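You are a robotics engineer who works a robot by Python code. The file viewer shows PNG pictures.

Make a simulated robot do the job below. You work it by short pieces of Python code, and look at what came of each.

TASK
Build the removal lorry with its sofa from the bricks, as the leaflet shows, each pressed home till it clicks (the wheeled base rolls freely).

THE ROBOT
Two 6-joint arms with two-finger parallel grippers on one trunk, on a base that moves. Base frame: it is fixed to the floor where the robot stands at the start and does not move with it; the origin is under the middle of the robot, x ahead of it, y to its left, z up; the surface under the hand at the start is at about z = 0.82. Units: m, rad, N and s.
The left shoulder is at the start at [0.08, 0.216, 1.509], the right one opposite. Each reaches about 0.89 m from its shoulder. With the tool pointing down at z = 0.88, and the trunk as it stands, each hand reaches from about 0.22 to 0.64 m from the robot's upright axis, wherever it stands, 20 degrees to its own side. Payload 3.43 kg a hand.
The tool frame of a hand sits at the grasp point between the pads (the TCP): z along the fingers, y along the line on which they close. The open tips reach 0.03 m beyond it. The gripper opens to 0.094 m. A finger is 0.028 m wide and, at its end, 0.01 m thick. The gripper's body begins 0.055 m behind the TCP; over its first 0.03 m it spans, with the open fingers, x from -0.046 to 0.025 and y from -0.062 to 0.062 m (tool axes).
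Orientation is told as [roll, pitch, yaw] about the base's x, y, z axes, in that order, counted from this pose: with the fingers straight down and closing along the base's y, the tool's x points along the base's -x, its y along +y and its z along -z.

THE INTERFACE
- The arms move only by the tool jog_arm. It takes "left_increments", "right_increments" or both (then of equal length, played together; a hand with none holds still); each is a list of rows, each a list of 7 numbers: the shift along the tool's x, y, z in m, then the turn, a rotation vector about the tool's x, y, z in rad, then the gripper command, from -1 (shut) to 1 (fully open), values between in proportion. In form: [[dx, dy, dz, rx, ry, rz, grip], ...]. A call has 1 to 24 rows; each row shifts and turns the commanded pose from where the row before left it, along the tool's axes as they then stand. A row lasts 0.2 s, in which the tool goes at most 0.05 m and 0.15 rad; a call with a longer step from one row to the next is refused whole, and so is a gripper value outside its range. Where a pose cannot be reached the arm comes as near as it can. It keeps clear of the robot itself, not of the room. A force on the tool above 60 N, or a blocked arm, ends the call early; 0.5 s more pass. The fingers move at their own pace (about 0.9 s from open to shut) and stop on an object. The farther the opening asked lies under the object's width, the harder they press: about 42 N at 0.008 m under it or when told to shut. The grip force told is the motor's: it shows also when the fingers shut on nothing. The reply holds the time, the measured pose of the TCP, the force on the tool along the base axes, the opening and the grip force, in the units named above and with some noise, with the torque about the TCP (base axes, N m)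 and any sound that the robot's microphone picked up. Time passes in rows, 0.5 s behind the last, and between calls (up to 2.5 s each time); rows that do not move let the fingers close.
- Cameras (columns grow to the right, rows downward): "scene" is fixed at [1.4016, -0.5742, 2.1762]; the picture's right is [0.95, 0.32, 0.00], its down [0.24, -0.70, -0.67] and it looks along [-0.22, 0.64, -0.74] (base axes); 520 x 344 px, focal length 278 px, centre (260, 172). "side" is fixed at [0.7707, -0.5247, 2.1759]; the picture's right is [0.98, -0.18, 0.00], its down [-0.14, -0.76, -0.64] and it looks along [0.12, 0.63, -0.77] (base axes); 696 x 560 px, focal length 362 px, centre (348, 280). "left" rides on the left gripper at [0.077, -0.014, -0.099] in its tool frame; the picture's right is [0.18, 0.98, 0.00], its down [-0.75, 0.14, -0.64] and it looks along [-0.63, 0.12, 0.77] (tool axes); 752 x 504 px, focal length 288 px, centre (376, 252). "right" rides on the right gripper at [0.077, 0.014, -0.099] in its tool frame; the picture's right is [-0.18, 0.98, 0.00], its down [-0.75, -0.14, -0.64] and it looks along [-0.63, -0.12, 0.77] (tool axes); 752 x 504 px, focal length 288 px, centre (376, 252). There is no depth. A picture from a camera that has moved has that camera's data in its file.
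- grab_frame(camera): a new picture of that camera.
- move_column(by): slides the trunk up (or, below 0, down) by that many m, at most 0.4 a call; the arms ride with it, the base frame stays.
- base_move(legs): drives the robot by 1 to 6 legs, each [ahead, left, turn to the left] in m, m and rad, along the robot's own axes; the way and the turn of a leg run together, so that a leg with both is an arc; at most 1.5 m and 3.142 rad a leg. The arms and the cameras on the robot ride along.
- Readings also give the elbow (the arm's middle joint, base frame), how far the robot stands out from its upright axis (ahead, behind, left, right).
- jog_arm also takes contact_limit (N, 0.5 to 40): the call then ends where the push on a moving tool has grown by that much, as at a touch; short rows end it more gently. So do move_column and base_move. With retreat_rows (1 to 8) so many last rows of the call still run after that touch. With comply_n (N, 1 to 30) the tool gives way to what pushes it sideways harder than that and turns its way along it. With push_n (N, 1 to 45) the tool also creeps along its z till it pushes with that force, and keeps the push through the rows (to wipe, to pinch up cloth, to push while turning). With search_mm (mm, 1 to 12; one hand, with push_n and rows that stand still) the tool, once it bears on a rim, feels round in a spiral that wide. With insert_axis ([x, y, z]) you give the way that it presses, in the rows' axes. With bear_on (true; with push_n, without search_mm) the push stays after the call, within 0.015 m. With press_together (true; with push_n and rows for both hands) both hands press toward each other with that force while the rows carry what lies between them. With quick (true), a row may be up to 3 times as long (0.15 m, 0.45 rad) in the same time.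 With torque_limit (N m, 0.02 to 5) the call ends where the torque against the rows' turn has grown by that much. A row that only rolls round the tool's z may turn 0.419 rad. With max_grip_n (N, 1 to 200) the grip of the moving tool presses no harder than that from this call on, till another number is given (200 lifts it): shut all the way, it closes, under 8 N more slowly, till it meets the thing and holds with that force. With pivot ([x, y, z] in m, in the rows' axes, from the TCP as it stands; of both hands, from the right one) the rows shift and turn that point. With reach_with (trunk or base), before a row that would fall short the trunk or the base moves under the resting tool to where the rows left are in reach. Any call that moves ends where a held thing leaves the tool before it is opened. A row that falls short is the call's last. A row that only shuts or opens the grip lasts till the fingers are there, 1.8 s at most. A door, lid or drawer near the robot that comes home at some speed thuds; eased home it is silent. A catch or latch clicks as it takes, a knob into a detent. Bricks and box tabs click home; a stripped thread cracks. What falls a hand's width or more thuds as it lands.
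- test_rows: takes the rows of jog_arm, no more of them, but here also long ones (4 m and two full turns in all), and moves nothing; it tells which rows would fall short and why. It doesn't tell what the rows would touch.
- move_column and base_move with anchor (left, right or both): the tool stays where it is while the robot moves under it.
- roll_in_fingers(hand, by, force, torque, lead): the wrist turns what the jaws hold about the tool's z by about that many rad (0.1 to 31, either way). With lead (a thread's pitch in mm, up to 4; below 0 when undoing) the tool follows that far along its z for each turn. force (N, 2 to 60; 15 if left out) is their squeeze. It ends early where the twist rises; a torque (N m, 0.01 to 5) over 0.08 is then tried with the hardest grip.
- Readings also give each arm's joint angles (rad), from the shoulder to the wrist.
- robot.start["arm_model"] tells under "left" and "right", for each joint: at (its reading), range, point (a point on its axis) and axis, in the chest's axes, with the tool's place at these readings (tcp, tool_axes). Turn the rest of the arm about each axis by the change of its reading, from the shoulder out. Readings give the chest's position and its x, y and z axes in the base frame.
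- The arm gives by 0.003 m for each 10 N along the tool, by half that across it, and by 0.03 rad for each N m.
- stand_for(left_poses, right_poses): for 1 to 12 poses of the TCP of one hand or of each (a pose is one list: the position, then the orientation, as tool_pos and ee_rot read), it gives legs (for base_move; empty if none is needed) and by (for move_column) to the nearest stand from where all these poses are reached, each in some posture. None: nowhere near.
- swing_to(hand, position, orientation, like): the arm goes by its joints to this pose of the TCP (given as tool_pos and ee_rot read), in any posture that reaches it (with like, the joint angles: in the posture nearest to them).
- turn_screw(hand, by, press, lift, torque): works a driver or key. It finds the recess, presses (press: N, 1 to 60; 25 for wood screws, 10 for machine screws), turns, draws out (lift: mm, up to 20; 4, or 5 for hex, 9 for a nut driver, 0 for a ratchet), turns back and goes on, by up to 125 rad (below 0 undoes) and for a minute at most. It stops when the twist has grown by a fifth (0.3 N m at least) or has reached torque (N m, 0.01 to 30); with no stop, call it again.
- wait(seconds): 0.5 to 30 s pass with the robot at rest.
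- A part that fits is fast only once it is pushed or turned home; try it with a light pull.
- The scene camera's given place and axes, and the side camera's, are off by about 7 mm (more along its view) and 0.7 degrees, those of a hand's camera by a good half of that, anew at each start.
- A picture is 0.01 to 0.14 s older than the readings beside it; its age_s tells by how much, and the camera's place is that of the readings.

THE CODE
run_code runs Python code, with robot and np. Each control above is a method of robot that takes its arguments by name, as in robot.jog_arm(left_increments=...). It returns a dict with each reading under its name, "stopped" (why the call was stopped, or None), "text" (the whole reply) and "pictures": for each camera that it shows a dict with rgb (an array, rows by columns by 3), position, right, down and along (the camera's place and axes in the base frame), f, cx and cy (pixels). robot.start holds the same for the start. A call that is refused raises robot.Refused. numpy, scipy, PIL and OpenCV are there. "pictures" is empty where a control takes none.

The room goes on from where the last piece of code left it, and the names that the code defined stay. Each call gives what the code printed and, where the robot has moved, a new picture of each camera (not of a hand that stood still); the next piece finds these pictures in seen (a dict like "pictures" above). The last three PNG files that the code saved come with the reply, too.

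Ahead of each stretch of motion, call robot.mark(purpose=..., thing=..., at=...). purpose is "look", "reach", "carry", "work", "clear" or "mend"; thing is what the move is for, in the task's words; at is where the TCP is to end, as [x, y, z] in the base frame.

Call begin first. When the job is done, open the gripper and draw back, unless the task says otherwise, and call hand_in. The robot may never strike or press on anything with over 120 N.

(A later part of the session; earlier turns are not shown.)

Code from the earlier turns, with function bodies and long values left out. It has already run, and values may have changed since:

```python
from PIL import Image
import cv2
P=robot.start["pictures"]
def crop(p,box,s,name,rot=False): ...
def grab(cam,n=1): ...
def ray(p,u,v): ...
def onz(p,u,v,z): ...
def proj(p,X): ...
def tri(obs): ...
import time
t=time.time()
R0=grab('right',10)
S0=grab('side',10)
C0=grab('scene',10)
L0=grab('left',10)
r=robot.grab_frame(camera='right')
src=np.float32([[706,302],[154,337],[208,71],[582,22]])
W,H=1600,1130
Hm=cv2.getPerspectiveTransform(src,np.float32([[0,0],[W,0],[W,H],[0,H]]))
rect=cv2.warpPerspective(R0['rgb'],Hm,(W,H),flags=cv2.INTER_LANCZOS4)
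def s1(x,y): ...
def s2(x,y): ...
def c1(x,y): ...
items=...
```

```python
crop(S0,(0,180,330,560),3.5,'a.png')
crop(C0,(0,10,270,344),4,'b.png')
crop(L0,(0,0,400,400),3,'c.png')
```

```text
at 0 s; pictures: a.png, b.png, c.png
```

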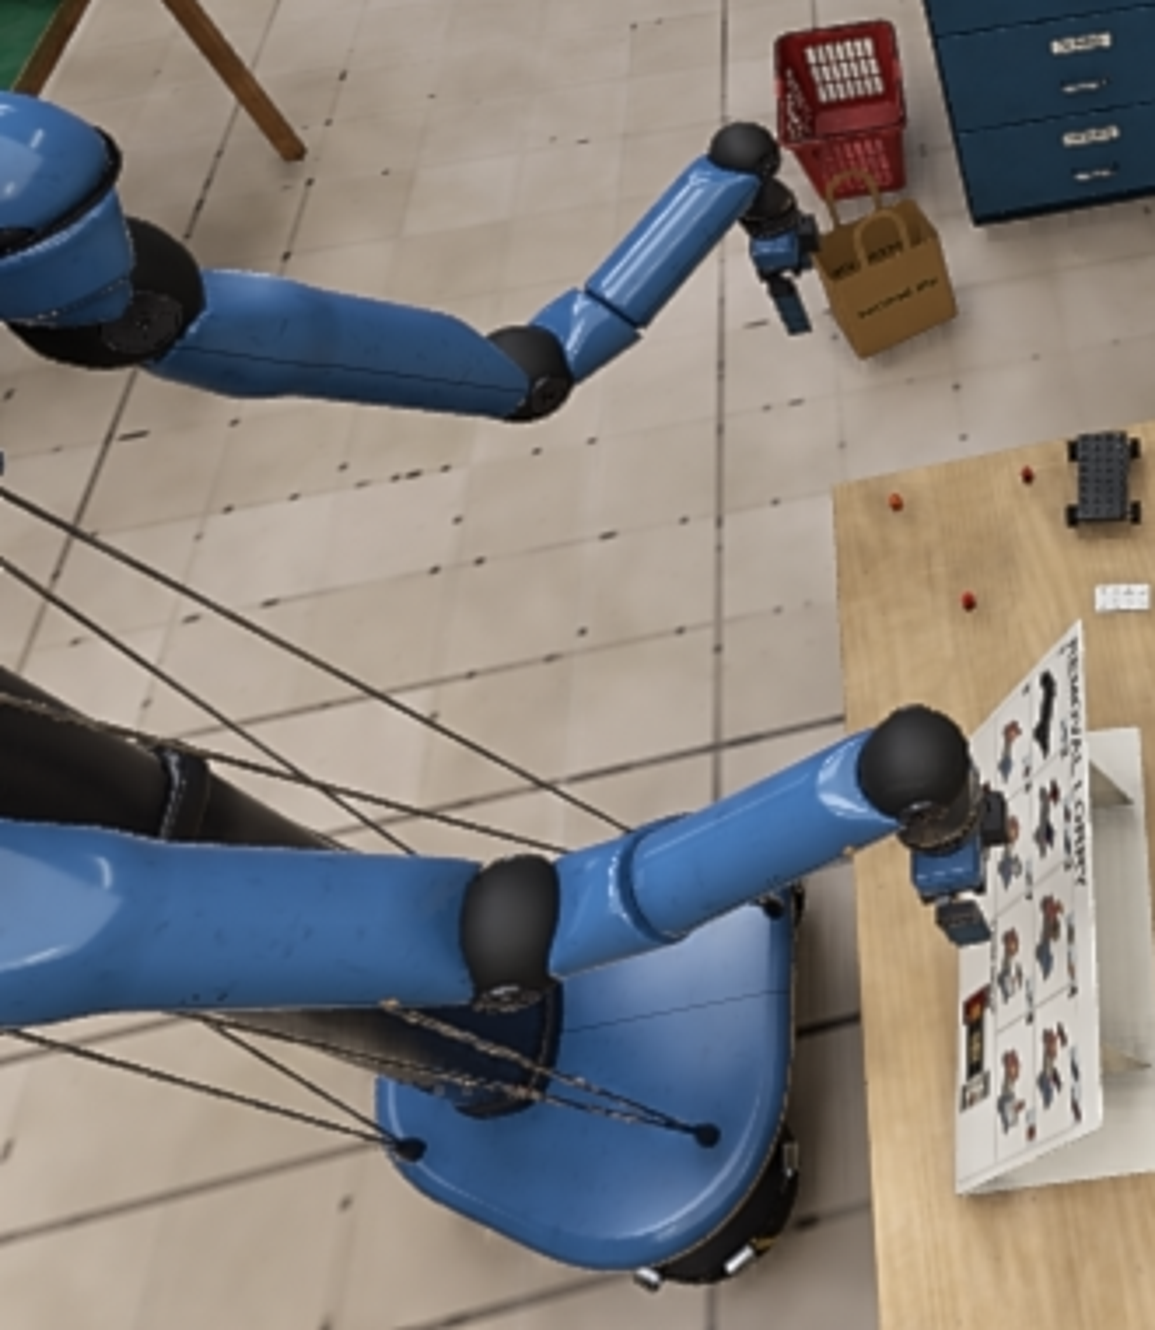

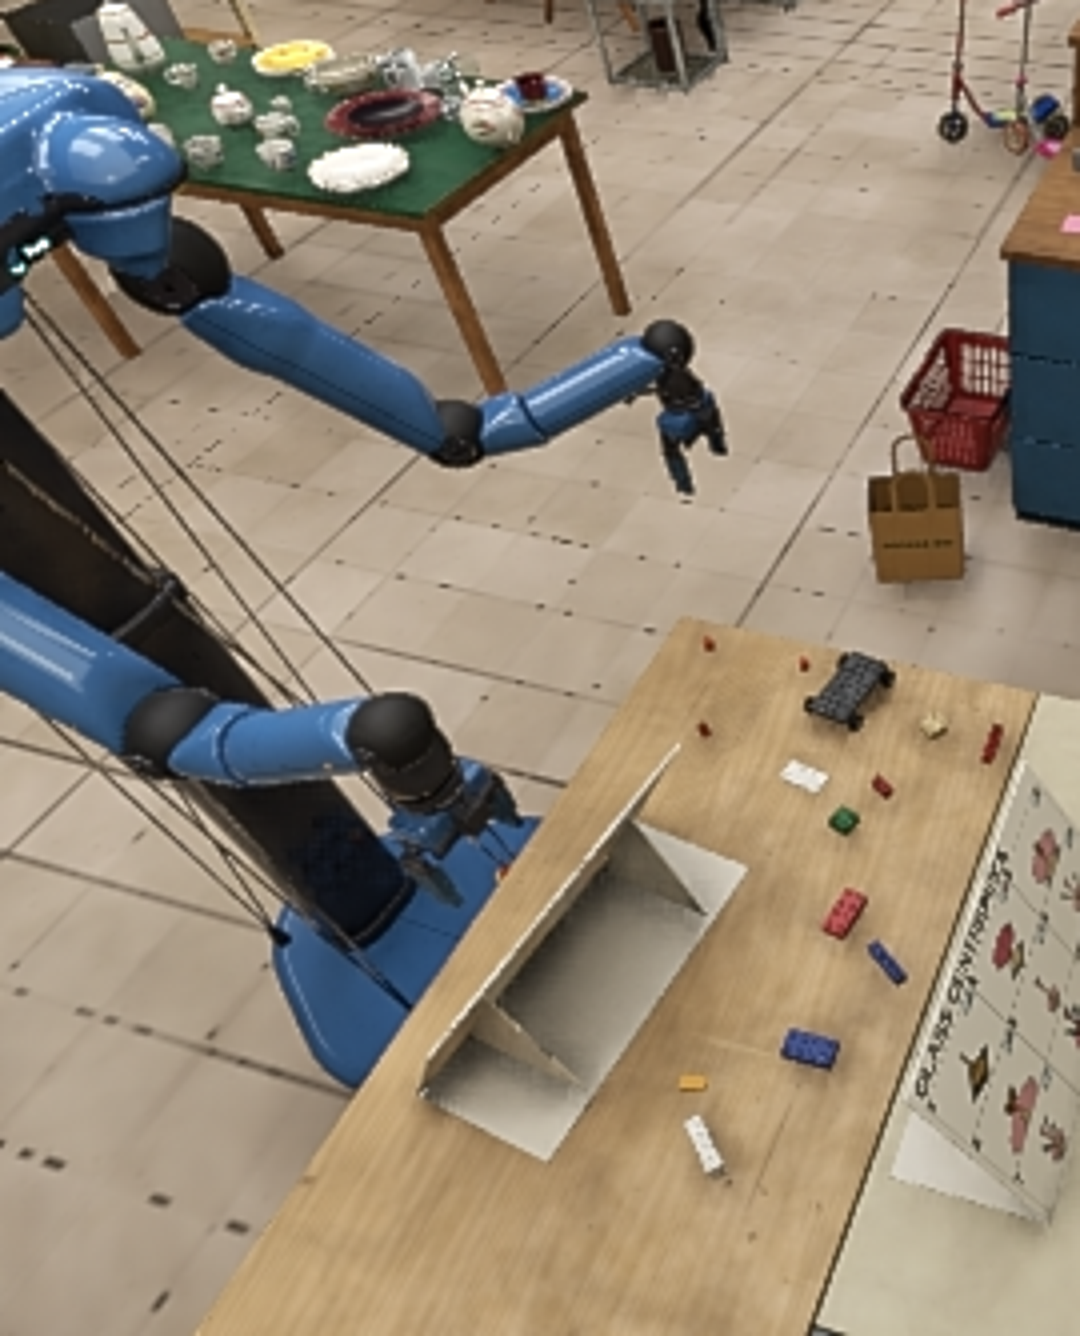

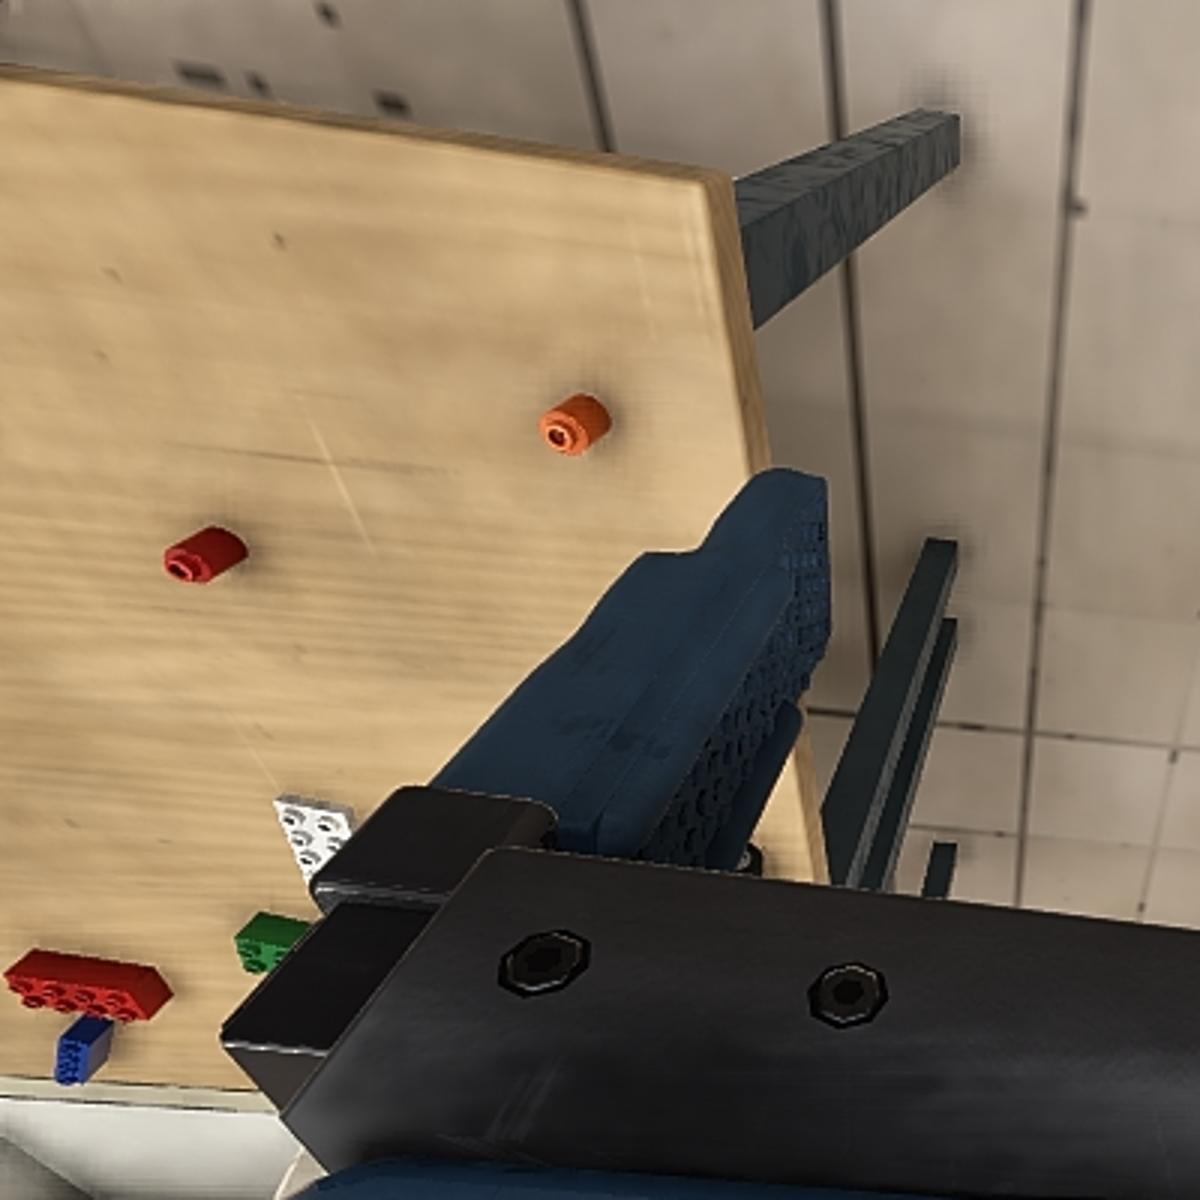

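```python
from scipy.optimize import least_squares
from scipy.spatial.transform import Rotation as Rot
def adj(p,d):
    q=dict(p);R=Rot.from_rotvec(d[3:6]).as_matrix()
    q['position']=np.array(p['position'])+d[:3]
    for k in ('right','down','along'): q[k]=R@np.array(p[k])
    return q
def sa(x,y): return (x/3.5,180+y/3.5)
def cb(x,y): return (x/4,10+y/4)
cams0={'S':S0,'C':C0,'L':L0,'R':R0}
pts={}
zs={'base':None,'plate':0.825,'tile':0.824,'win':0.843}
for k,(a,b) in items.items(): pts[k]=dict(obs={'S':a,'C':b},z=zs.get(k,0.831))
pts['orange']['obs']['L']=(576/3,424/3);pts['rr2']['obs']['L']=(206/3,555/3);pts['red24']['obs']['L']=(89/3,986/3);pts['blue14']['obs']['L']=(84/3,1050/3)
pts['tan']['obs']['R']=(715,237)
pts['ltl']=dict(obs={'S':s1(549,537),'C':c1(178,216),'R':(706,302)})
pts['ltr']=dict(obs={'S':sa(1100,1120),'C':cb(426,1058),'R':(154,337)})
pts['lbr']=dict(obs={'S':sa(956,1191),'C':cb(419,1095),'R':(208,71)},z=0.822)
pts['foot1']=dict(obs={'S':s1(683,783),'C':cb(747,868)},z=0.822)
pts['foot2']=dict(obs={'S':(230+519/5,280+1168/5),'C':cb(549,1160)},z=0.822)
pts['tabFL']=dict(obs={'S':sa(833,485),'C':cb(682,617),'L':(712/3,178/3)},z=0.82)
pts['tabBL']=dict(obs={'S':s1(1046,20),'C':cb(1038,692)},z=0.82)
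st=robot.start
pts['lw']=dict(obs={'S':sa(745,155),'C':cb(667,345)},X=np.array(st['left_tool_pos'])+[0,0,.205])
pts['rw']=dict(obs={'S':sa(915,760),'C':cb(392,735)},X=np.array(st['right_tool_pos'])+[0,0,.205])
pts['le']=dict(obs={'S':sa(531,372),'C':cb(459,433)},X=np.array(st['left_elbow']))
pts['re']=dict(obs={'S':sa(510,930),'C':cb(166,731)},X=np.array(st['right_elbow']))
pts['cab']=dict(obs={'S':sa(974,226),'C':cb(1016,519)},z=0.0)
pts['bag1']=dict(obs={'S':sa(864,357),'C':cb(877,582)},z=0.0)
pts['bag2']=dict(obs={'S':sa(956,315),'C':cb(963,577)},z=0.0)
pts['gleg']=dict(obs={'S':sa(292,158),'C':cb(622,313)},z=0.0)
pts['cabRR']=dict(obs={'S':sa(408,1148),'C':cb(280,936)})
names=list(pts);cn=list(cams0)
X0=np.array([tri([(cams0[c],*uv) for c,uv in pts[n]['obs'].items()])[0] for n in names])
def res(x):
    cs={c:adj(cams0[c],x[6*i:6*i+6]) for i,c in enumerate(cn)};X=x[24:].reshape(-1,3);r=[]
    for i,c in enumerate(cn):
        s=1 if c in 'SC' else .55
        r+=list(x[6*i:6*i+3]/(.008*s))+list(x[6*i+3:6*i+6]/(.012*s))
    for n,Xi in zip(names,X):
        for c,uv in pts[n]['obs'].items(): r+=list((proj(cs[c],Xi)-uv)/(0.5 if c in 'SC' else 1))
        if pts[n].get('z') is not None: r.append((Xi[2]-pts[n]['z'])/.004)
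        if 'X' in pts[n]: r+=list((Xi-pts[n]['X'])/.004)
    return np.array(r)
sol=least_squares(res,np.r_[np.zeros(24),X0.ravel()],loss='soft_l1')
print(sol.cost,sol.x[:24].reshape(4,6).round(4))
cs={c:adj(cams0[c],sol.x[6*i:6*i+6]) for i,c in enumerate(cn)}
dS,dC=sol.x[:6].copy(),sol.x[6:12].copy()
W0=dict(zip(names,sol.x[24:].reshape(-1,3)))
for n in names: print(n,W0[n].round(3),[np.round(proj(cs[c],W0[n])-uv,1) for c,uv in pts[n]['obs'].items()])
zb=W0['cabRR'][2]
for n,uv in {'cabFR':sa(706,1134),'cabFL':sa(771,907),'front':sa(795,1000),'fr':sa(700,1240),'r':sa(580,1265),'colfront':sa(560,1030)}.items(): print(n,onz(cs['S'],*uv,zb).round(3),onz(cs['S'],*uv,zb-.06).round(3))
print('wheel',onz(cs['S'],*sa(750,1265),0.08),onz(cs['S'],*sa(798,1170),0.08))
for uv in [(920,110),(960,115),(960,162),(928,540),(957,540),(957,620),(957,843)]: print('leg',onz(cs['L'],uv[0]/3,uv[1]/3,0).round(3))
print('leaf2 top',tri([(cs['S'],230+927/5,280+157/5),(cs['C'],*c1(697,242))]))
print('leaf2 foot',onz(cs['S'],398,348,.82),onz(cs['S'],437,452,.82))
print('table front',onz(cs['C'],50,343,.82),onz(cs['S'],250,559,.82))
```

```text
17.324481244537306 [[-0.0025 -0.0084  0.0063 -0.0014  0.008   0.0059]
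 [ 0.0039 -0.0036 -0.0078 -0.0061 -0.0062  0.0011]
 [ 0.0031  0.0006 -0.0008  0.0012 -0.0013  0.0028]
 [-0.0059  0.0023 -0.0012  0.002   0.0029  0.0029]]
orange [0.513 0.392 0.831] [array([ 0.3, -0. ]), array([-0.2, -0.1]), array([ 0. , -0.1])]
rr1 [0.678 0.403 0.831] [array([ 0., -0.]), array([-0.1, -0. ])]
rr2 [0.595 0.235 0.831] [array([ 0.1, -0. ]), array([-0.3, -0. ]), array([ 0.1, -0. ])]
base [0.773 0.374 0.846] [array([-0. , -0.1]), array([-0.1,  0.1])]
tan [0.921 0.357 0.832] [array([0.2, 0.2]), array([ 0. , -0.2]), array([ 0.1, -0.2])]
red14 [1.017 0.354 0.831] [array([0. , 0.1]), array([ 0. , -0.1])]
red12 [0.894 0.228 0.831] [array([ 0. , -0.1]), array([-0. ,  0.1])]
plate [0.776 0.21  0.825] [array([-0. , -0.1]), array([0. , 0.1])]
green [0.866 0.157 0.831] [array([ 0. , -0.1]), array([-0.1,  0. ])]
red24 [0.931 0.024 0.831] [array([-0. , -0.1]), array([-0.1,  0.1]), array([0.1, 0.1])]
blue14 [ 1.013 -0.021  0.831] [array([ 0. , -0.2]), array([-0.1,  0.1]), array([-0., -0.])]
blue24 [ 0.971 -0.156  0.831] [array([ 0. , -0.1]), array([-0.1,  0.2])]
tile [ 0.855 -0.237  0.825] [array([-0.1, -0.1]), array([0.1, 0.3])]
win [ 0.913 -0.301  0.845] [array([-0.2, -0.1]), array([0.2, 0.2])]
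ltl [0.731 0.051 1.085] [array([ 0.1, -0. ]), array([-0.1, -0. ]), array([-0., -0.])]
ltr [ 0.701 -0.363  1.084] [array([-0. ,  0.4]), array([ 0.6, -0.6]), array([-0.1,  0. ])]
lbr [ 0.551 -0.354  0.823] [array([0.1, 0.2]), array([-0.1, -0.2]), array([ 0.2, -0.1])]
foot1 [0.772 0.047 0.823] [array([-0.1,  0. ]), array([0.2, 0.1])]
foot2 [ 0.742 -0.368  0.821] [array([ 0. , -0.3]), array([-0.3,  0.4])]
tabFL [0.429 0.443 0.816] [array([-0.2,  0. ]), array([-0. , -0.2]), array([-0.1,  0.2])]
tabBL [1.049 0.476 0.82 ] [array([-0.1, -0.2]), array([0. , 0.3])]
lw [0.439 0.582 1.256] [array([0.2, 0. ]), array([-0.1, -0.1])]
rw [ 0.616 -0.164  1.326] [array([0.2, 0.3]), array([-0.1, -1.1])]
le [0.227 0.358 1.203] [array([-0.3, -0.1]), array([0. , 0.3])]
re [ 0.314 -0.197  1.237] [array([-0.2,  0. ]), array([1.1, 0.2])]
cab [ 0.556  1.726 -0.   ] [array([0. , 0.2]), array([ 0.1, -0.3])]
bag1 [2.890e-01 1.356e+00 1.000e-03] [array([-0.2,  0.4]), array([ 0.9, -0.2])]
bag2 [0.499 1.446 0.   ] [array([-0. ,  0.1]), array([ 0. , -0.1])]
gleg [-1.156  2.302 -0.   ] [array([ 0.2, -0.1]), array([-0.4, -0. ])]
cabRR [-0.227 -0.109  0.283] [array([-0. , -0.1]), array([-0. ,  0.1])]
cabFR [ 0.149 -0.162  0.283] [ 0.13  -0.15   0.223]
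cabFL [0.22  0.108 0.283] [0.202 0.129 0.223]
front [ 0.257 -0.022  0.283] [ 0.241 -0.005  0.223]
fr [ 0.15  -0.276  0.283] [ 0.131 -0.268  0.223]
r [ 0.008 -0.276  0.283] [-0.016 -0.268  0.223]
colfront [-0.055 -0.002  0.283] [-0.081  0.014  0.223]
wheel [ 0.15313148 -0.28931131  0.08      ] [ 0.21380896 -0.19005829  0.08      ]
leg [0.473 0.364 0.   ]
leg [0.469 0.406 0.   ]
leg [0.511 0.409 0.   ]
leg [0.971 0.392 0.   ]
leg [0.963 0.433 0.   ]
leg [1.096 0.441 0.   ]
leg [1.585 0.471 0.   ]
leaf2 top (array([1.13698045, 0.16591278, 1.08213952]), [array([0., 0.]), array([ 0. , -0.1])])
leaf2 foot [1.0981356  0.16661937 0.82      ] [ 1.12468018 -0.25323531  0.82      ]
table front [ 0.49881046 -0.63032689  0.82      ] [ 0.47726305 -0.43788933  0.82      ]
at 0 s; pictures: none, as the robot has not moved
```

```python
AM=robot.start['arm_model']
JI=[0,1,3,4,5,6]
RD=np.diag([-1.,1,-1])
def Rz(a): return Rot.from_rotvec([0,0,a]).as_matrix()
def Ry(a): return Rot.from_rotvec([0,a,0]).as_matrix()
def Rx(a): return Rot.from_rotvec([a,0,0]).as_matrix()
def rpy2R(r): return Rot.from_euler('xyz',r).as_matrix()@RD
def R2rpy(R): return Rot.from_matrix(R@RD).as_euler('xyz')
D=np.deg2rad
def TR(yaw,tilt=0):  # tilt>0: top of the hand leans to the camera side (tool +x)
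    return Rz(D(yaw))@RD@Ry(-D(tilt))
L1,L2,O1,O2=0.3643,0.3197,0.102,-0.116
def ik(hand,stand,pos,R):
    x,y,h,col=stand; s=1 if hand=='left' else -1
    Rh=Rz(D(h)); sh=np.array([x,y,1.5088+col])+Rh@[0.0801,s*0.2157,0]
    w=np.array(pos)-0.205*R[:,2]; v=w-sh; r=np.hypot(*v[:2]); d=np.linalg.norm(v)
    az=np.arctan2(v[1],v[0]); e=np.array([np.cos(az),np.sin(az),0]);dd=min(d,L1+L2-1e-6)
    a=np.arctan2(r,-v[2]); b1=np.arccos((L1**2+dd**2-L2**2)/(2*L1*dd)); b2=np.arccos((L2**2+dd**2-L1**2)/(2*L2*dd))
    up=a-b1; fo=a+b2; el=sh+L1*(np.sin(up)*e-np.cos(up)*np.array([0,0,1]))
    j2=up-O1; j24=fo-O2; ax=np.sin(j24)*e-np.cos(j24)*np.array([0,0,1])
    j6=-np.arccos(np.clip(ax@R[:,2],-1,1))
    j1=s*((az-D(h)+np.pi)%(2*np.pi)-np.pi)
    n=np.cross(ax,R[:,2]);n/=np.linalg.norm(n)
    j7=np.arctan2(np.cross(n,R[:,1])@(-R[:,2]),n@R[:,1])*s
    return dict(sh=sh,el=el,w=w,tube=w-0.3175*ax,d=d,r=r,j=np.array([j1,j2,j24-j2,j6,j7]),pos=np.array(pos),R=R,hand=hand)
def spheres(k):
    out=[]
    for a,b,r,n in [(k['sh'],k['el'],.05,14),(k['tube'],k['w'],.036,22),(k['w'],k['pos']-.085*k['R'][:,2],.038,6)]:
        for t in np.linspace(0,1,n): out.append([*(a+(b-a)*t),r])
    s=-1 if k['hand']=='left' else 1
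    for q in [(.077,s*.014,-.105,.028),(.05,0,-.11,.025)]+[(xx,yy,-.072,.02) for xx in(-.028,.007) for yy in (-.044,-.015,.015,.044)]+[(0,yy,zz,.015) for yy in(-.045,.045) for zz in (-.04,-.015,.015)]:
        out.append([*(k['pos']+k['R']@q[:3]),q[3]])
    return np.array(out)
def quad(a,b,c,d,n=36):
    u=np.linspace(0,1,n)[:,None,None];v=np.linspace(0,1,n)[None,:,None]
    a,b,c,d=map(np.array,(a,b,c,d))
    return ((a*(1-u)+b*u)*(1-v)+(d*(1-u)+c*u)*v).reshape(-1,3)
from scipy.spatial import cKDTree
OBS=np.vstack([quad([.731,.051,1.085],[.701,-.363,1.085],[.551,-.354,.82],[.581,.061,.82]),
 quad([.68,.0,.99],[.655,-.31,.99],[.745,-.31,.82],[.77,0,.82],16),
 quad([1.137,.166,1.085],[1.165,-.25,1.085],[1.315,-.24,.82],[1.287,.176,.82]),quad([1.19,.12,.99],[1.21,-.2,.99],[1.12,-.2,.82],[1.10,.12,.82],16)])
KD=cKDTree(OBS)
def clr(k):
    s=spheres(k); return (KD.query(s[:,:3])[0]-s[:,3]).min()
def clr2(k1,k2):
    a,b=spheres(k1),spheres(k2)
    return (np.linalg.norm(a[:,None,:3]-b[None,:,:3],axis=2)-a[:,None,3]-b[None,:,3]).min()
def rep(hand,stand,pos,R,name=''):
    k=ik(hand,stand,pos,R); print(name,hand,'r %.3f d %.3f'%(k['r'],k['d']),'j',k['j'].round(2),'elbow',k['el'].round(3),'clear %.3f'%clr(k)); return k
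rep('left',(0,0,0,0),st['left_tool_pos'],TR(0));rep('right',(0,0,0,0),st['right_tool_pos'],TR(0))
# stay cables
def plane(p,a,b):
    o,d1=ray(p,*a);_,d2=ray(p,*b);n=np.cross(d1,d2);return n,n@o
def line2(pa,pb,zs):
    return [np.linalg.solve(np.array([pa[0],pb[0],[0,0,1]]),[pa[1],pb[1],z]).round(3) for z in zs]
print(line2(plane(cs['S'],sa(0,490),sa(630,832)),plane(cs['C'],cb(25,295),cb(375,695)),[.28,.8,1.3]))
for nm,poses in dict(red24=('left',[.931,.024,.858,0,0,-1.5]),blue24=('right',[.971,-.156,.858,0,0,1.5]),tile=('right',[.855,-.237,.853,0,0,1.5]),red14=('left',[1.017,.354,.858,0,0,0])).items():
    print(nm,robot.stand_for(**{poses[0]+'_poses':[poses[1]]})['text'])
# yaw of bricks from the side camera
def ang(a,b,z):
    A,B=onz(cs['S'],*a,z),onz(cs['S'],*b,z);return np.round([np.degrees(np.arctan2(*(B-A)[1::-1])),np.linalg.norm(B-A)],3)
print('base',ang(s1(599,305),s1(601,110),.85),'red24',ang(s1(1016,820),s1(1006,698),.84),'blue24',ang(s2(394,500),s2(528,465),.84),'blue14',ang(s2(416,158),s2(542,197),.84))
print('tile',ang(s2(210,752),s2(278,716),.826),'win',ang(s2(348,812),s2(492,893),.858),'red14',ang(s1(1056,228),s1(1022,134),.84),'plate',ang(s1(585,487),s1(710,484),.826),'tan',ang(s1(832,213),s1(886,233),.84))
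```

```text
left r 0.514 d 0.572 j [ 0.79  0.48  1.38 -1.85 -0.79] elbow [0.22  0.357 1.204] clear 0.516
 right r 0.538 d 0.568 j [-0.09  0.6   1.4  -2.    0.09] elbow [ 0.313 -0.194  1.23 ] clear 0.079
[array([0.196, 0.123, 0.28 ]), array([0.096, 0.123, 0.8  ]), array([1.00e-03, 1.23e-01, 1.30e+00])]
red24 legs: [[0.3, 0.0, 0.0], [0.0, 0.0, -0.524]]
by: -0.2
blue24 legs: [[0.3, 0.0, 0.0], [0.0, 0.0, 0.524]]
by: -0.2
tile legs: [[0.3, 0.0, 0.0]]
by: -0.2
red14 legs: [[0.3, 0.0, 0.0], [0.0, 0.0, -0.524]]
by: -0.3
base [82.618  0.129] red24 [8.243e+01 6.200e-02] blue24 [3.586 0.063] blue14 [-28.489   0.062]
tile [15.348  0.033] win [-37.724   0.064] red14 [9.4431e+01 6.6000e-02] plate [-8.911  0.065] tan [-3.4256e+01  3.3000e-02]
at 0 s; pictures: scene, side
```

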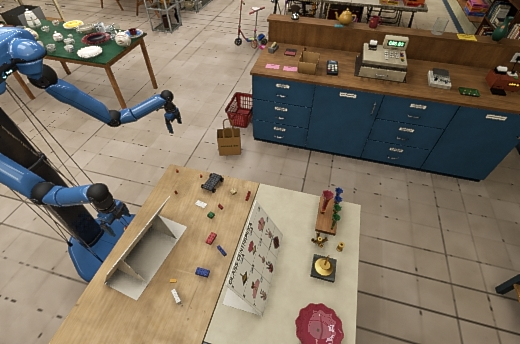

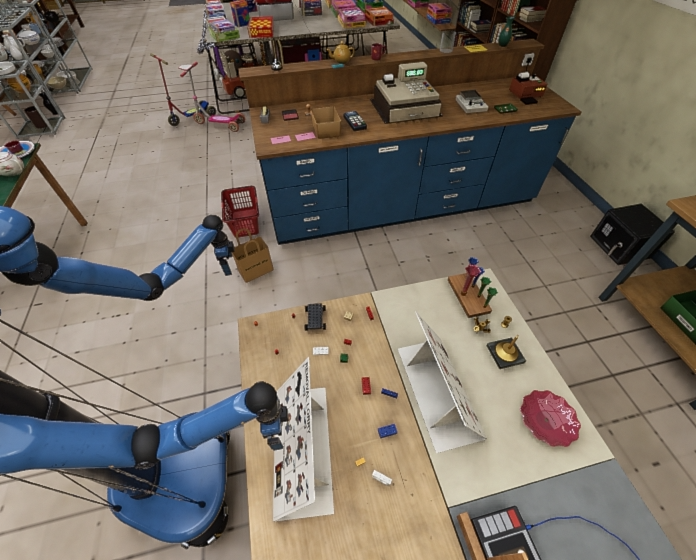

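```python
for uv in [(0,52),(0,150),(0,300),(0,385),(160,335)]: print(uv,onz(cs['R'],*uv,.82).round(2))
def edge_x(y): return 0.429+(0.443-y)*0.057
def stand_ok(x,y,h):
    hh=D(h-3.3)
    return x<=edge_x(y)-(0.096*np.cos(hh)+0.125*abs(np.sin(hh)))-0.03 and np.hypot(x-.47,y-.365)>0.365
LA=82.6; u=np.array([np.cos(D(LA)),np.sin(D(LA)),0]); Lc=np.array([.773,.374,0])
def at(s,z): return Lc+u*s+[0,0,z]
T={'red24L':('left',[.931,.024,.858],TR(-8)),'red24R':('right',[.931,.024,.858],TR(-8)),'blue24R':('right',[.971,-.156,.858],TR(94)),'blue24L':('left',[.971,-.156,.858],TR(-86)),
'tanL':('left',[.921,.357,.858],TR(-34)),'tanR':('right',[.921,.357,.858],TR(56)),'tileR':('right',[.855,-.237,.853],TR(105)),'tileL':('left',[.855,-.237,.853],TR(-75)),
'blue14R':('right',[1.013,-.021,.858],TR(62)),'red14L':('left',[1.017,.354,.858],TR(4)),'red14R':('right',[1.017,.354,.858],TR(4)),'winR':('right',[.913,-.301,.875],TR(52)),
'sofaL':('left',at(.056,.89),TR(LA-180)),'cabR':('right',at(-.048,.89),TR(LA)),'sofaR':('right',at(.048,.89),TR(LA)),'midL':('left',at(0,.89),TR(LA-180)),
'holdL':('left',at(.056+.012,.905),TR(LA-180,25)),'holdR':('right',at(-.04-.01,.905),TR(LA,20)),
'rr1L':('left',[.678,.403,.858],TR(-30)),'rr2L':('left',[.595,.235,.858],TR(-90)),'rr2R':('right',[.595,.235,.858],TR(90)),'orR':('right',[.513,.392,.858],TR(90)),'plateR':('right',[.776,.21,.853],TR(81))}
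import itertools
def best(names,cols=(0,-.05,-.1,-.15,-.2,-.25),ys=np.arange(-.6,.3,.04),dmax=.668,cmin=.03):
    out=[]
    for y in ys:
      for h in range(-60,75,10):
        xs=[x for x in np.arange(.14,.36,.02) if stand_ok(x,y,h)]
        for x in xs:
          Rh=Rz(D(h))
          for col in cols:
            ok=True;dm=0
            for n in names:
                hd,p,R=T[n];s=1 if hd=='left' else -1
                d=np.linalg.norm(np.array(p)-.205*R[:,2]-np.array([x,y,1.5088+col])-Rh@[.08,s*.2157,0]);dm=max(d,dm)
                if d>dmax: ok=False;break
            if not ok: continue
            out.append((dm,(round(x,2),round(y,2),h,col)))
    rs=[]
    if len(out)>1200: out=[out[i] for i in np.random.choice(len(out),1200,replace=False)]
    for dm,s in out:
        c=min(clr(ik(T[n][0],s,*T[n][1:])) for n in names)
        rs.append((round(min(c-cmin,dmax-dm+.01),3),round(c,3),round(dm,3),tuple(float(a) for a in s)))
    rs.sort(reverse=True);print(names,len(rs))
    for r in rs[:3]: print('   ',[float(a) for a in r[:3]],r[3])
for nn in [['red24L','blue24R'],['red24L','sofaL','tanL','midL'],['blue24R','cabR'],['red24R','blue24R','cabR'],['red24R','blue24R','cabR','sofaR'],['tileR'],['tileL'],['blue14R','cabR'],['red14L'],['sofaL','holdR'],['sofaL','cabR','blue24R'],['holdL','cabR','plateR','orR'],['winR','cabR']]: best(nn)
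```

```text
(0, 52) [ 0.49 -0.58  0.82]
(0, 150) [ 0.58 -0.69  0.82]
(0, 300) [ 0.85 -1.01  0.82]
(0, 385) [ 1.16 -1.38  0.82]
(160, 335) [ 1.02 -0.76  0.82]
['red24L', 'blue24R'] 80
    [-0.059, -0.029, 0.665] (0.3, -0.12, 10.0, -0.15)
    [-0.059, -0.029, 0.629] (0.3, 0.04, 0.0, -0.25)
    [-0.06, -0.03, 0.664] (0.26, 0.04, 0.0, -0.25)
['red24L', 'sofaL', 'tanL', 'midL'] 688
    [0.002, 0.032, 0.621] (0.24, 0.08, -20.0, -0.25)
    [0.001, 0.031, 0.586] (0.24, 0.08, -30.0, -0.25)
    [-0.0, 0.03, 0.629] (0.3, 0.04, 0.0, -0.25)
['blue24R', 'cabR'] 697
    [0.008, 0.038, 0.666] (0.26, -0.04, 70.0, 0.0)
    [0.002, 0.032, 0.663] (0.26, -0.04, 60.0, 0.0)
    [-0.001, 0.029, 0.66] (0.26, -0.08, 70.0, 0.0)
['red24R', 'blue24R', 'cabR'] 697
    [-0.027, 0.003, 0.668] (0.26, -0.12, 70.0, 0.0)
    [-0.033, -0.003, 0.663] (0.26, -0.04, 60.0, 0.0)
    [-0.034, -0.004, 0.66] (0.26, -0.08, 70.0, 0.0)
['red24R', 'blue24R', 'cabR', 'sofaR'] 317
    [-0.058, -0.028, 0.659] (0.2, 0.0, 60.0, -0.1)
    [-0.058, -0.028, 0.656] (0.18, 0.04, 60.0, -0.15)
    [-0.058, -0.028, 0.614] (0.24, 0.08, 50.0, -0.15)
['tileR'] 1200
    [0.019, 0.049, 0.556] (0.3, -0.6, 60.0, -0.25)
    [0.009, 0.039, 0.541] (0.28, -0.56, 60.0, -0.25)
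    [0.004, 0.034, 0.609] (0.3, -0.6, 50.0, -0.2)
['tileL'] 1200
    [-0.004, 0.026, 0.525] (0.3, -0.6, -60.0, -0.2)
    [-0.012, 0.018, 0.538] (0.28, -0.6, -60.0, -0.2)
    [-0.013, 0.017, 0.544] (0.24, -0.6, -60.0, -0.25)
['blue14R', 'cabR'] 462
    [-0.008, 0.022, 0.667] (0.26, 0.04, 50.0, -0.05)
    [-0.008, 0.022, 0.666] (0.26, -0.08, 60.0, -0.05)
    [-0.012, 0.018, 0.663] (0.26, -0.12, 70.0, -0.05)
['red14L'] 71
    [0.056, 0.107, 0.622] (0.26, 0.04, -50.0, -0.25)
    [0.055, 0.132, 0.623] (0.26, 0.04, -40.0, -0.25)
    [0.053, 0.135, 0.625] (0.24, 0.08, -50.0, -0.25)
['sofaL', 'holdR'] 333
    [0.063, 0.093, 0.603] (0.16, 0.16, 10.0, -0.25)
    [0.061, 0.091, 0.607] (0.18, 0.12, 10.0, -0.2)
    [0.059, 0.104, 0.619] (0.16, 0.16, 10.0, -0.2)
['sofaL', 'cabR', 'blue24R'] 98
    [-0.049, -0.019, 0.663] (0.26, 0.04, 20.0, -0.1)
    [-0.058, -0.028, 0.663] (0.24, 0.0, 20.0, -0.2)
    [-0.058, -0.028, 0.656] (0.22, 0.04, 30.0, -0.2)
['holdL', 'cabR', 'plateR', 'orR'] 75
    [0.036, 0.072, 0.642] (0.14, 0.2, 10.0, -0.25)
    [0.03, 0.066, 0.648] (0.16, 0.16, 10.0, -0.2)
    [0.028, 0.063, 0.65] (0.14, 0.16, 10.0, -0.25)
['winR', 'cabR'] 774
    [0.006, 0.036, 0.666] (0.26, 0.04, 50.0, 0.0)
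    [0.001, 0.031, 0.665] (0.24, 0.0, 50.0, 0.0)
    [0.0, 0.03, 0.664] (0.26, 0.04, 40.0, 0.0)
at 0 s; pictures: none, as the robot has not moved
```

```python
ST={k:v for k,v in robot.start.items() if k!='pictures'}
LOG=[]
GR={'left':1.0,'right':1.0}
def upd(r,show=True,hands=('left','right')):
    for k,v in r.items():
        if k!='pictures': ST[k]=v
    LOG.append(r)
    if show: print(r['text'])
    return r
def pose(h): return np.array(ST[h+'_tool_pos'],float),rpy2R(ST[h+'_ee_rot'])
def gw(w): return float(np.clip(2*w/0.094-1,-1,1))
def stand():
    x,y,h=ST['robot x, y, heading'];return (x,y,np.degrees(h),ST['chest position'][2]-1.5086)
from math import comb
def path(h,p1,R1,ctrl=(),n=None,rf=(0,1),step=.04,start=None,long=False):
    p0,R0_=start if start is not None else pose(h)
    C=np.array([p0,*ctrl,p1],float);m=len(C)-1
    t=np.linspace(0,1,400);B=sum(comb(m,i)*((1-t)**(m-i)*t**i)[:,None]*C[i] for i in range(m+1))
    s=np.r_[0,np.cumsum(np.linalg.norm(np.diff(B,axis=0),axis=1))]+t*1e-9
    rv=Rot.from_matrix(R1@R0_.T).as_rotvec()
    if long: rv=rv*(1-2*np.pi/np.linalg.norm(rv))
    if n is None: n=int(max(2,np.ceil(max(s[-1]/step,np.linalg.norm(rv)/(rf[1]-rf[0])/.145)+1.6)))
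    w=np.ones(n)
    if n>=4: w[[0,-1]]=.4;w[[1,-2]]=.8
    f=np.cumsum(w)/w.sum()
    return [(np.array([np.interp(a*s[-1],s,B[:,i]) for i in range(3)]),Rot.from_rotvec(rv*np.clip((a-rf[0])/(rf[1]-rf[0]),0,1)).as_matrix()@R0_) for a in f]
def rows(h,poses,g=None,start=None):
    p,R=start if start is not None else pose(h);out=[]
    g=GR[h] if g is None else g
    for i,(q,Q) in enumerate(poses):
        out.append([*map(float,R.T@(q-p)),*map(float,Rot.from_matrix(R.T@Q).as_rotvec()),float(g[i] if np.ndim(g) else g)]);p,R=q,Q
    return out
def check(h,poses,s=None,other=None):
    s=s or stand();ks=[ik(h,s,*a) for a in poses];o='right' if h=='left' else 'left'
    ko=[ik(o,s,*a) for a in other] if other else [ik(o,s,*pose(o))]*len(ks)
    J=np.array([k['j'] for k in ks])
    print(h,len(ks),'rows; dmax %.3f'%max(k['d'] for k in ks),'leaflets %.3f'%min(clr(k) for k in ks),'other arm %.3f'%min(clr2(k,b) for k,b in zip(ks,ko)),'jmin',J.min(0).round(2),'jmax',J.max(0).round(2))
def jog(h,rw,show=True,**kw):
    r=robot.jog_arm(**{h+'_increments':rw},**kw);GR[h]=rw[-1][6];return upd(r,show)
def go(h,p1,R1,g=None,ctrl=(),n=None,rf=(0,1),step=.04,show=True,long=False,**kw):
    ps=path(h,p1,R1,ctrl,n,rf,step,long=long);return jog(h,rows(h,ps,g),show,**kw)
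def leg(a,b):
    th=D(b[2]-a[2]);c=Rz(-D(a[2])-th/2)@[b[0]-a[0],b[1]-a[1],0]/np.sinc(th/2/np.pi)
    return [float(c[0]),float(c[1]),float(th)]
E0=(0.725,0.715,-105)
pl=Rz(-D(E0[2]))@(np.array([.80,.35,1.0])-[E0[0],E0[1],0]);print(pl)
ps=path('left',pl,TR(15));check('left',ps)
for c in (-.08,-.1,-.12): rep('left',(*E0,c),[.931,.024,.858],TR(-8));rep('left',(*E0,c),at(-.048,.95),TR(-97));rep('left',(*E0,c),at(.048,.94),TR(-97))
robot.mark(purpose='reach',thing='red 2x4 brick',at=[.931,.024,.858])
jog('left',rows('left',ps))
r=upd(robot.base_move(legs=[leg(stand(),(0.15,0.76,-42))]))
```

```text
[0.3331515  0.16691339 1.        ]
left 13 rows; dmax 0.562 leaflets 0.279 other arm 0.274 jmin [-0.19 -0.26  1.44 -1.96 -0.77] jmax [ 0.78  0.44  2.12 -1.86  0.45]
 left r 0.558 d 0.667 j [ 0.29  0.68  0.66 -1.34  1.4 ] elbow [0.921 0.325 1.171] clear 0.114
 left r 0.294 d 0.402 j [-0.26 -0.14  2.11 -1.97  0.4 ] elbow [0.919 0.593 1.065] clear 0.232
 left r 0.208 d 0.352 j [-0.43 -0.39  2.29 -1.89  0.57] elbow [0.979 0.662 1.08 ] clear 0.328
 left r 0.558 d 0.657 j [ 0.29  0.65  0.79 -1.44  1.4 ] elbow [0.921 0.334 1.142] clear 0.114
 left r 0.294 d 0.388 j [-0.26 -0.12  2.16 -2.04  0.4 ] elbow [0.916 0.587 1.045] clear 0.232
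 left r 0.208 d 0.336 j [-0.43 -0.38  2.34 -1.96  0.57] elbow [0.976 0.658 1.058] clear 0.328
 left r 0.558 d 0.646 j [ 0.29  0.63  0.89 -1.52  1.4 ] elbow [0.921 0.339 1.117] clear 0.114
 left r 0.294 d 0.376 j [-0.26 -0.1   2.2  -2.11  0.4 ] elbow [0.912 0.58  1.025] clear 0.232
 left r 0.208 d 0.321 j [-0.43 -0.36  2.39 -2.03  0.57] elbow [0.972 0.653 1.036] clear 0.328
clock: 3.1
left_tool_pos: [0.3336, 0.168, 1.0001]
left_ee_rot: [0.001, 0.002, 0.264]
left_force: [-0.2, -0.8, 0.2]
left_torque: [0.0, -0.02, -0.01]
left_grip_width: 0.0944
left_gripper_force: 0.0
left_joint angles: [-0.187, -0.26, 0.0, 2.122, 0.0, -1.866, 0.45]
left_elbow: [0.0249, 0.2253, 1.1487]
right_tool_pos: [0.6165, -0.1662, 1.1227]
right_ee_rot: [0.001, -0.001, 0.001]
right_force: [0.5, 0.0, -0.4]
right_torque: [0.02, 0.01, 0.0]
right_grip_width: 0.0938
right_gripper_force: 0.0
right_joint angles: [-0.091, 0.595, 0.0, 1.403, 0.0, -1.998, 0.091]
right_elbow: [0.3146, -0.1938, 1.2291]
left joints allow a turn about the tool's z of: [3.316, -2.443]
trunk travel left (down, up): [-0.84, 0.0]
robot x, y, heading: [-0.0006, 0.0003, -0.002]
stands out: [0.662, 0.332, 0.305, 0.304]
chest position: [0.0009, -0.0003, 1.5086]
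chest axes: [[1.0, 0.0, -0.0002], [0.0, 1.0, 0.0], [0.0002, 0.0, 1.0]]
clock: 8.8
left_tool_pos: [0.5153, 0.6658, 1.001]
left_ee_rot: [-0.002, 0.004, -0.472]
left_force: [-0.3, -0.2, 0.3]
left_torque: [0.02, -0.02, 0.05]
left_grip_width: 0.0944
left_gripper_force: 0.0
left_joint angles: [-0.185, -0.258, 0.0, 2.124, 0.002, -1.866, 0.449]
left_elbow: [0.3263, 0.9187, 1.15]
right_tool_pos: [0.5012, 0.2281, 1.1226]
right_ee_rot: [0.001, -0.001, -0.734]
right_force: [0.0, 0.0, 0.1]
right_torque: [-0.01, 0.0, -0.01]
right_grip_width: 0.0938
right_gripper_force: 0.0
right_joint angles: [-0.091, 0.595, 0.0, 1.403, 0.0, -2.0, 0.091]
right_elbow: [0.2583, 0.4079, 1.2307]
trunk travel left (down, up): [-0.84, 0.0]
robot x, y, heading: [0.155, 0.7615, -0.732]
stands out: [0.662, 0.373, 0.322, 0.356]
chest position: [0.1563, 0.7648, 1.5078]
chest axes: [[0.7416, -0.6709, -0.0003], [0.6709, 0.7416, -0.0007], [0.0007, 0.0004, 1.0]]
at 9 s; pictures: scene, right, left, side
```

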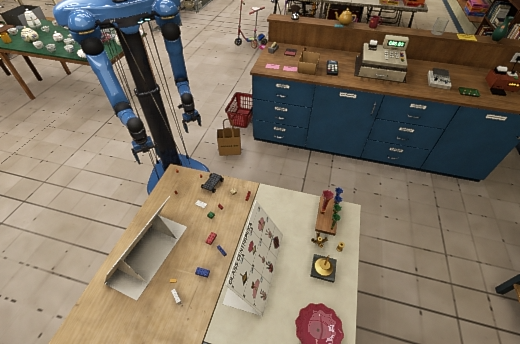

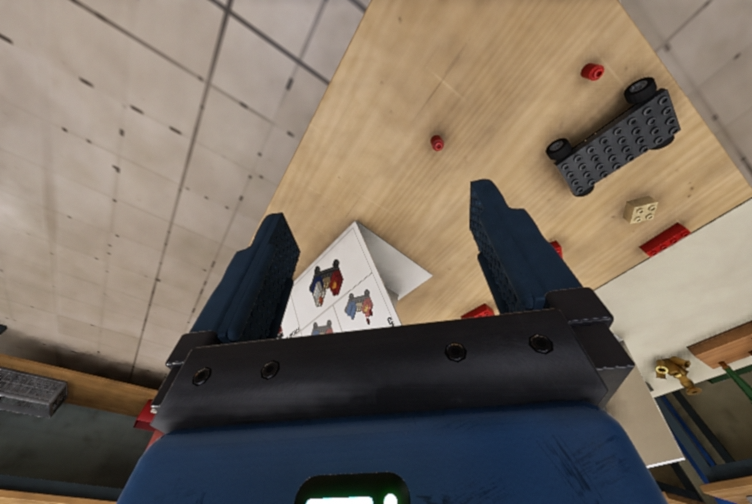

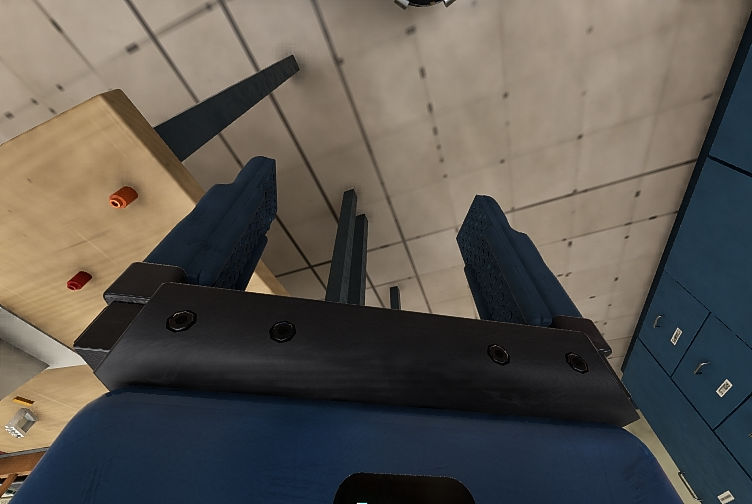

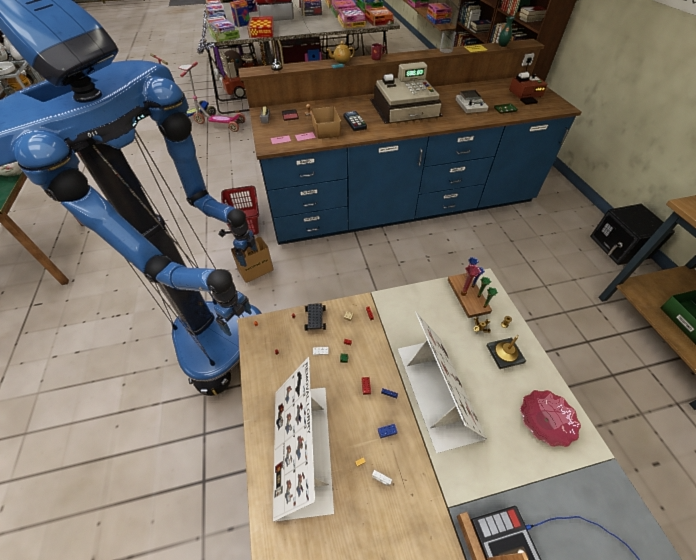

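```python
def stand():
    c=ST['chest position'];a=ST['chest axes'][0];return (c[0],c[1],float(np.degrees(np.arctan2(a[1],a[0]))),c[2]-1.5086)
PIC={'R0':R0,'L0':L0}
for k,h in (('R0','right'),('L0','left')): PIC[k].update(hand=h,tcp=(np.array(st[h+'_tool_pos']),rpy2R(st[h+'_ee_rot'])),w=.094)
def snap(h,name,n=3):
    p=grab(h,n);p.update(hand=h,tcp=pose(h),w=ST[h+'_grip_width']);PIC[name]=p;return p
L1_=snap('left','L1');R1_=snap('right','R1');S1=grab('side',3)
for k,p in PIC.items():
    t,R=p['tcp'];print(k,(R.T@(p['position']-t)).round(4),(R.T@p['along']).round(4),(R.T@p['right']).round(4))
print(seen['left']['position'],L1_['position'],LOG[-1]['pictures'].keys(),[ (k,v['position']) for k,v in LOG[-1]['pictures'].items()])
Lc_=adj(L1_,sol.x[12:18])
for uv in [(293,55),(299,70),(344,191),(356,190),(368,216)]: print('leg',onz(Lc_,*uv,0).round(3))
s=stand();print(s)
for uv in [(395,2),(405,9),(425,7),(447,6)]:
    for z in (.05,.12): print('wheel',z,(Rz(-D(s[2]))@(onz(Lc_,*uv,z)-[s[0],s[1],0])).round(3))
crop(S1,(120,200,300,410),6,'a.png');crop(L1_,(0,370,80,460),10,'b.png');crop(R1_,(520,50,720,270),5,'c.png')
```

```text
R0 [ 0.0761  0.0141 -0.0979] [-0.6295 -0.1199  0.7676] [-0.184   0.9829  0.0025]
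L0 [ 0.0762 -0.014  -0.0986] [-0.6311  0.1167  0.7669] [1.825e-01 9.832e-01 8.000e-04]
L1 [ 0.0761 -0.0146 -0.0988] [-0.6333  0.1168  0.7651] [ 1.808e-01  9.835e-01 -3.000e-04]
R1 [ 0.0765  0.0145 -0.0989] [-0.6297 -0.1218  0.7672] [-0.1854  0.9826  0.0037]
[0.4413 0.6874 1.1001] [0.4413 0.6874 1.1001] dict_keys([]) []
leg [0.473 0.407 0.   ]
leg [0.515 0.407 0.   ]
leg [0.966 0.394 0.   ]
leg [0.976 0.444 0.   ]
leg [1.113 0.454 0.   ]
(0.1563, 0.7648, -42.13456011481594, -0.0007999999999999119)
wheel 0.05 [0.225 0.176 0.05 ]
wheel 0.12 [0.228 0.173 0.12 ]
wheel 0.05 [0.226 0.208 0.05 ]
wheel 0.12 [0.229 0.203 0.12 ]
wheel 0.05 [0.199 0.256 0.05 ]
wheel 0.12 [0.203 0.248 0.12 ]
wheel 0.05 [0.17 0.31 0.05]
wheel 0.12 [0.177 0.298 0.12 ]
at 9 s; pictures: a.png, b.png, c.png
```

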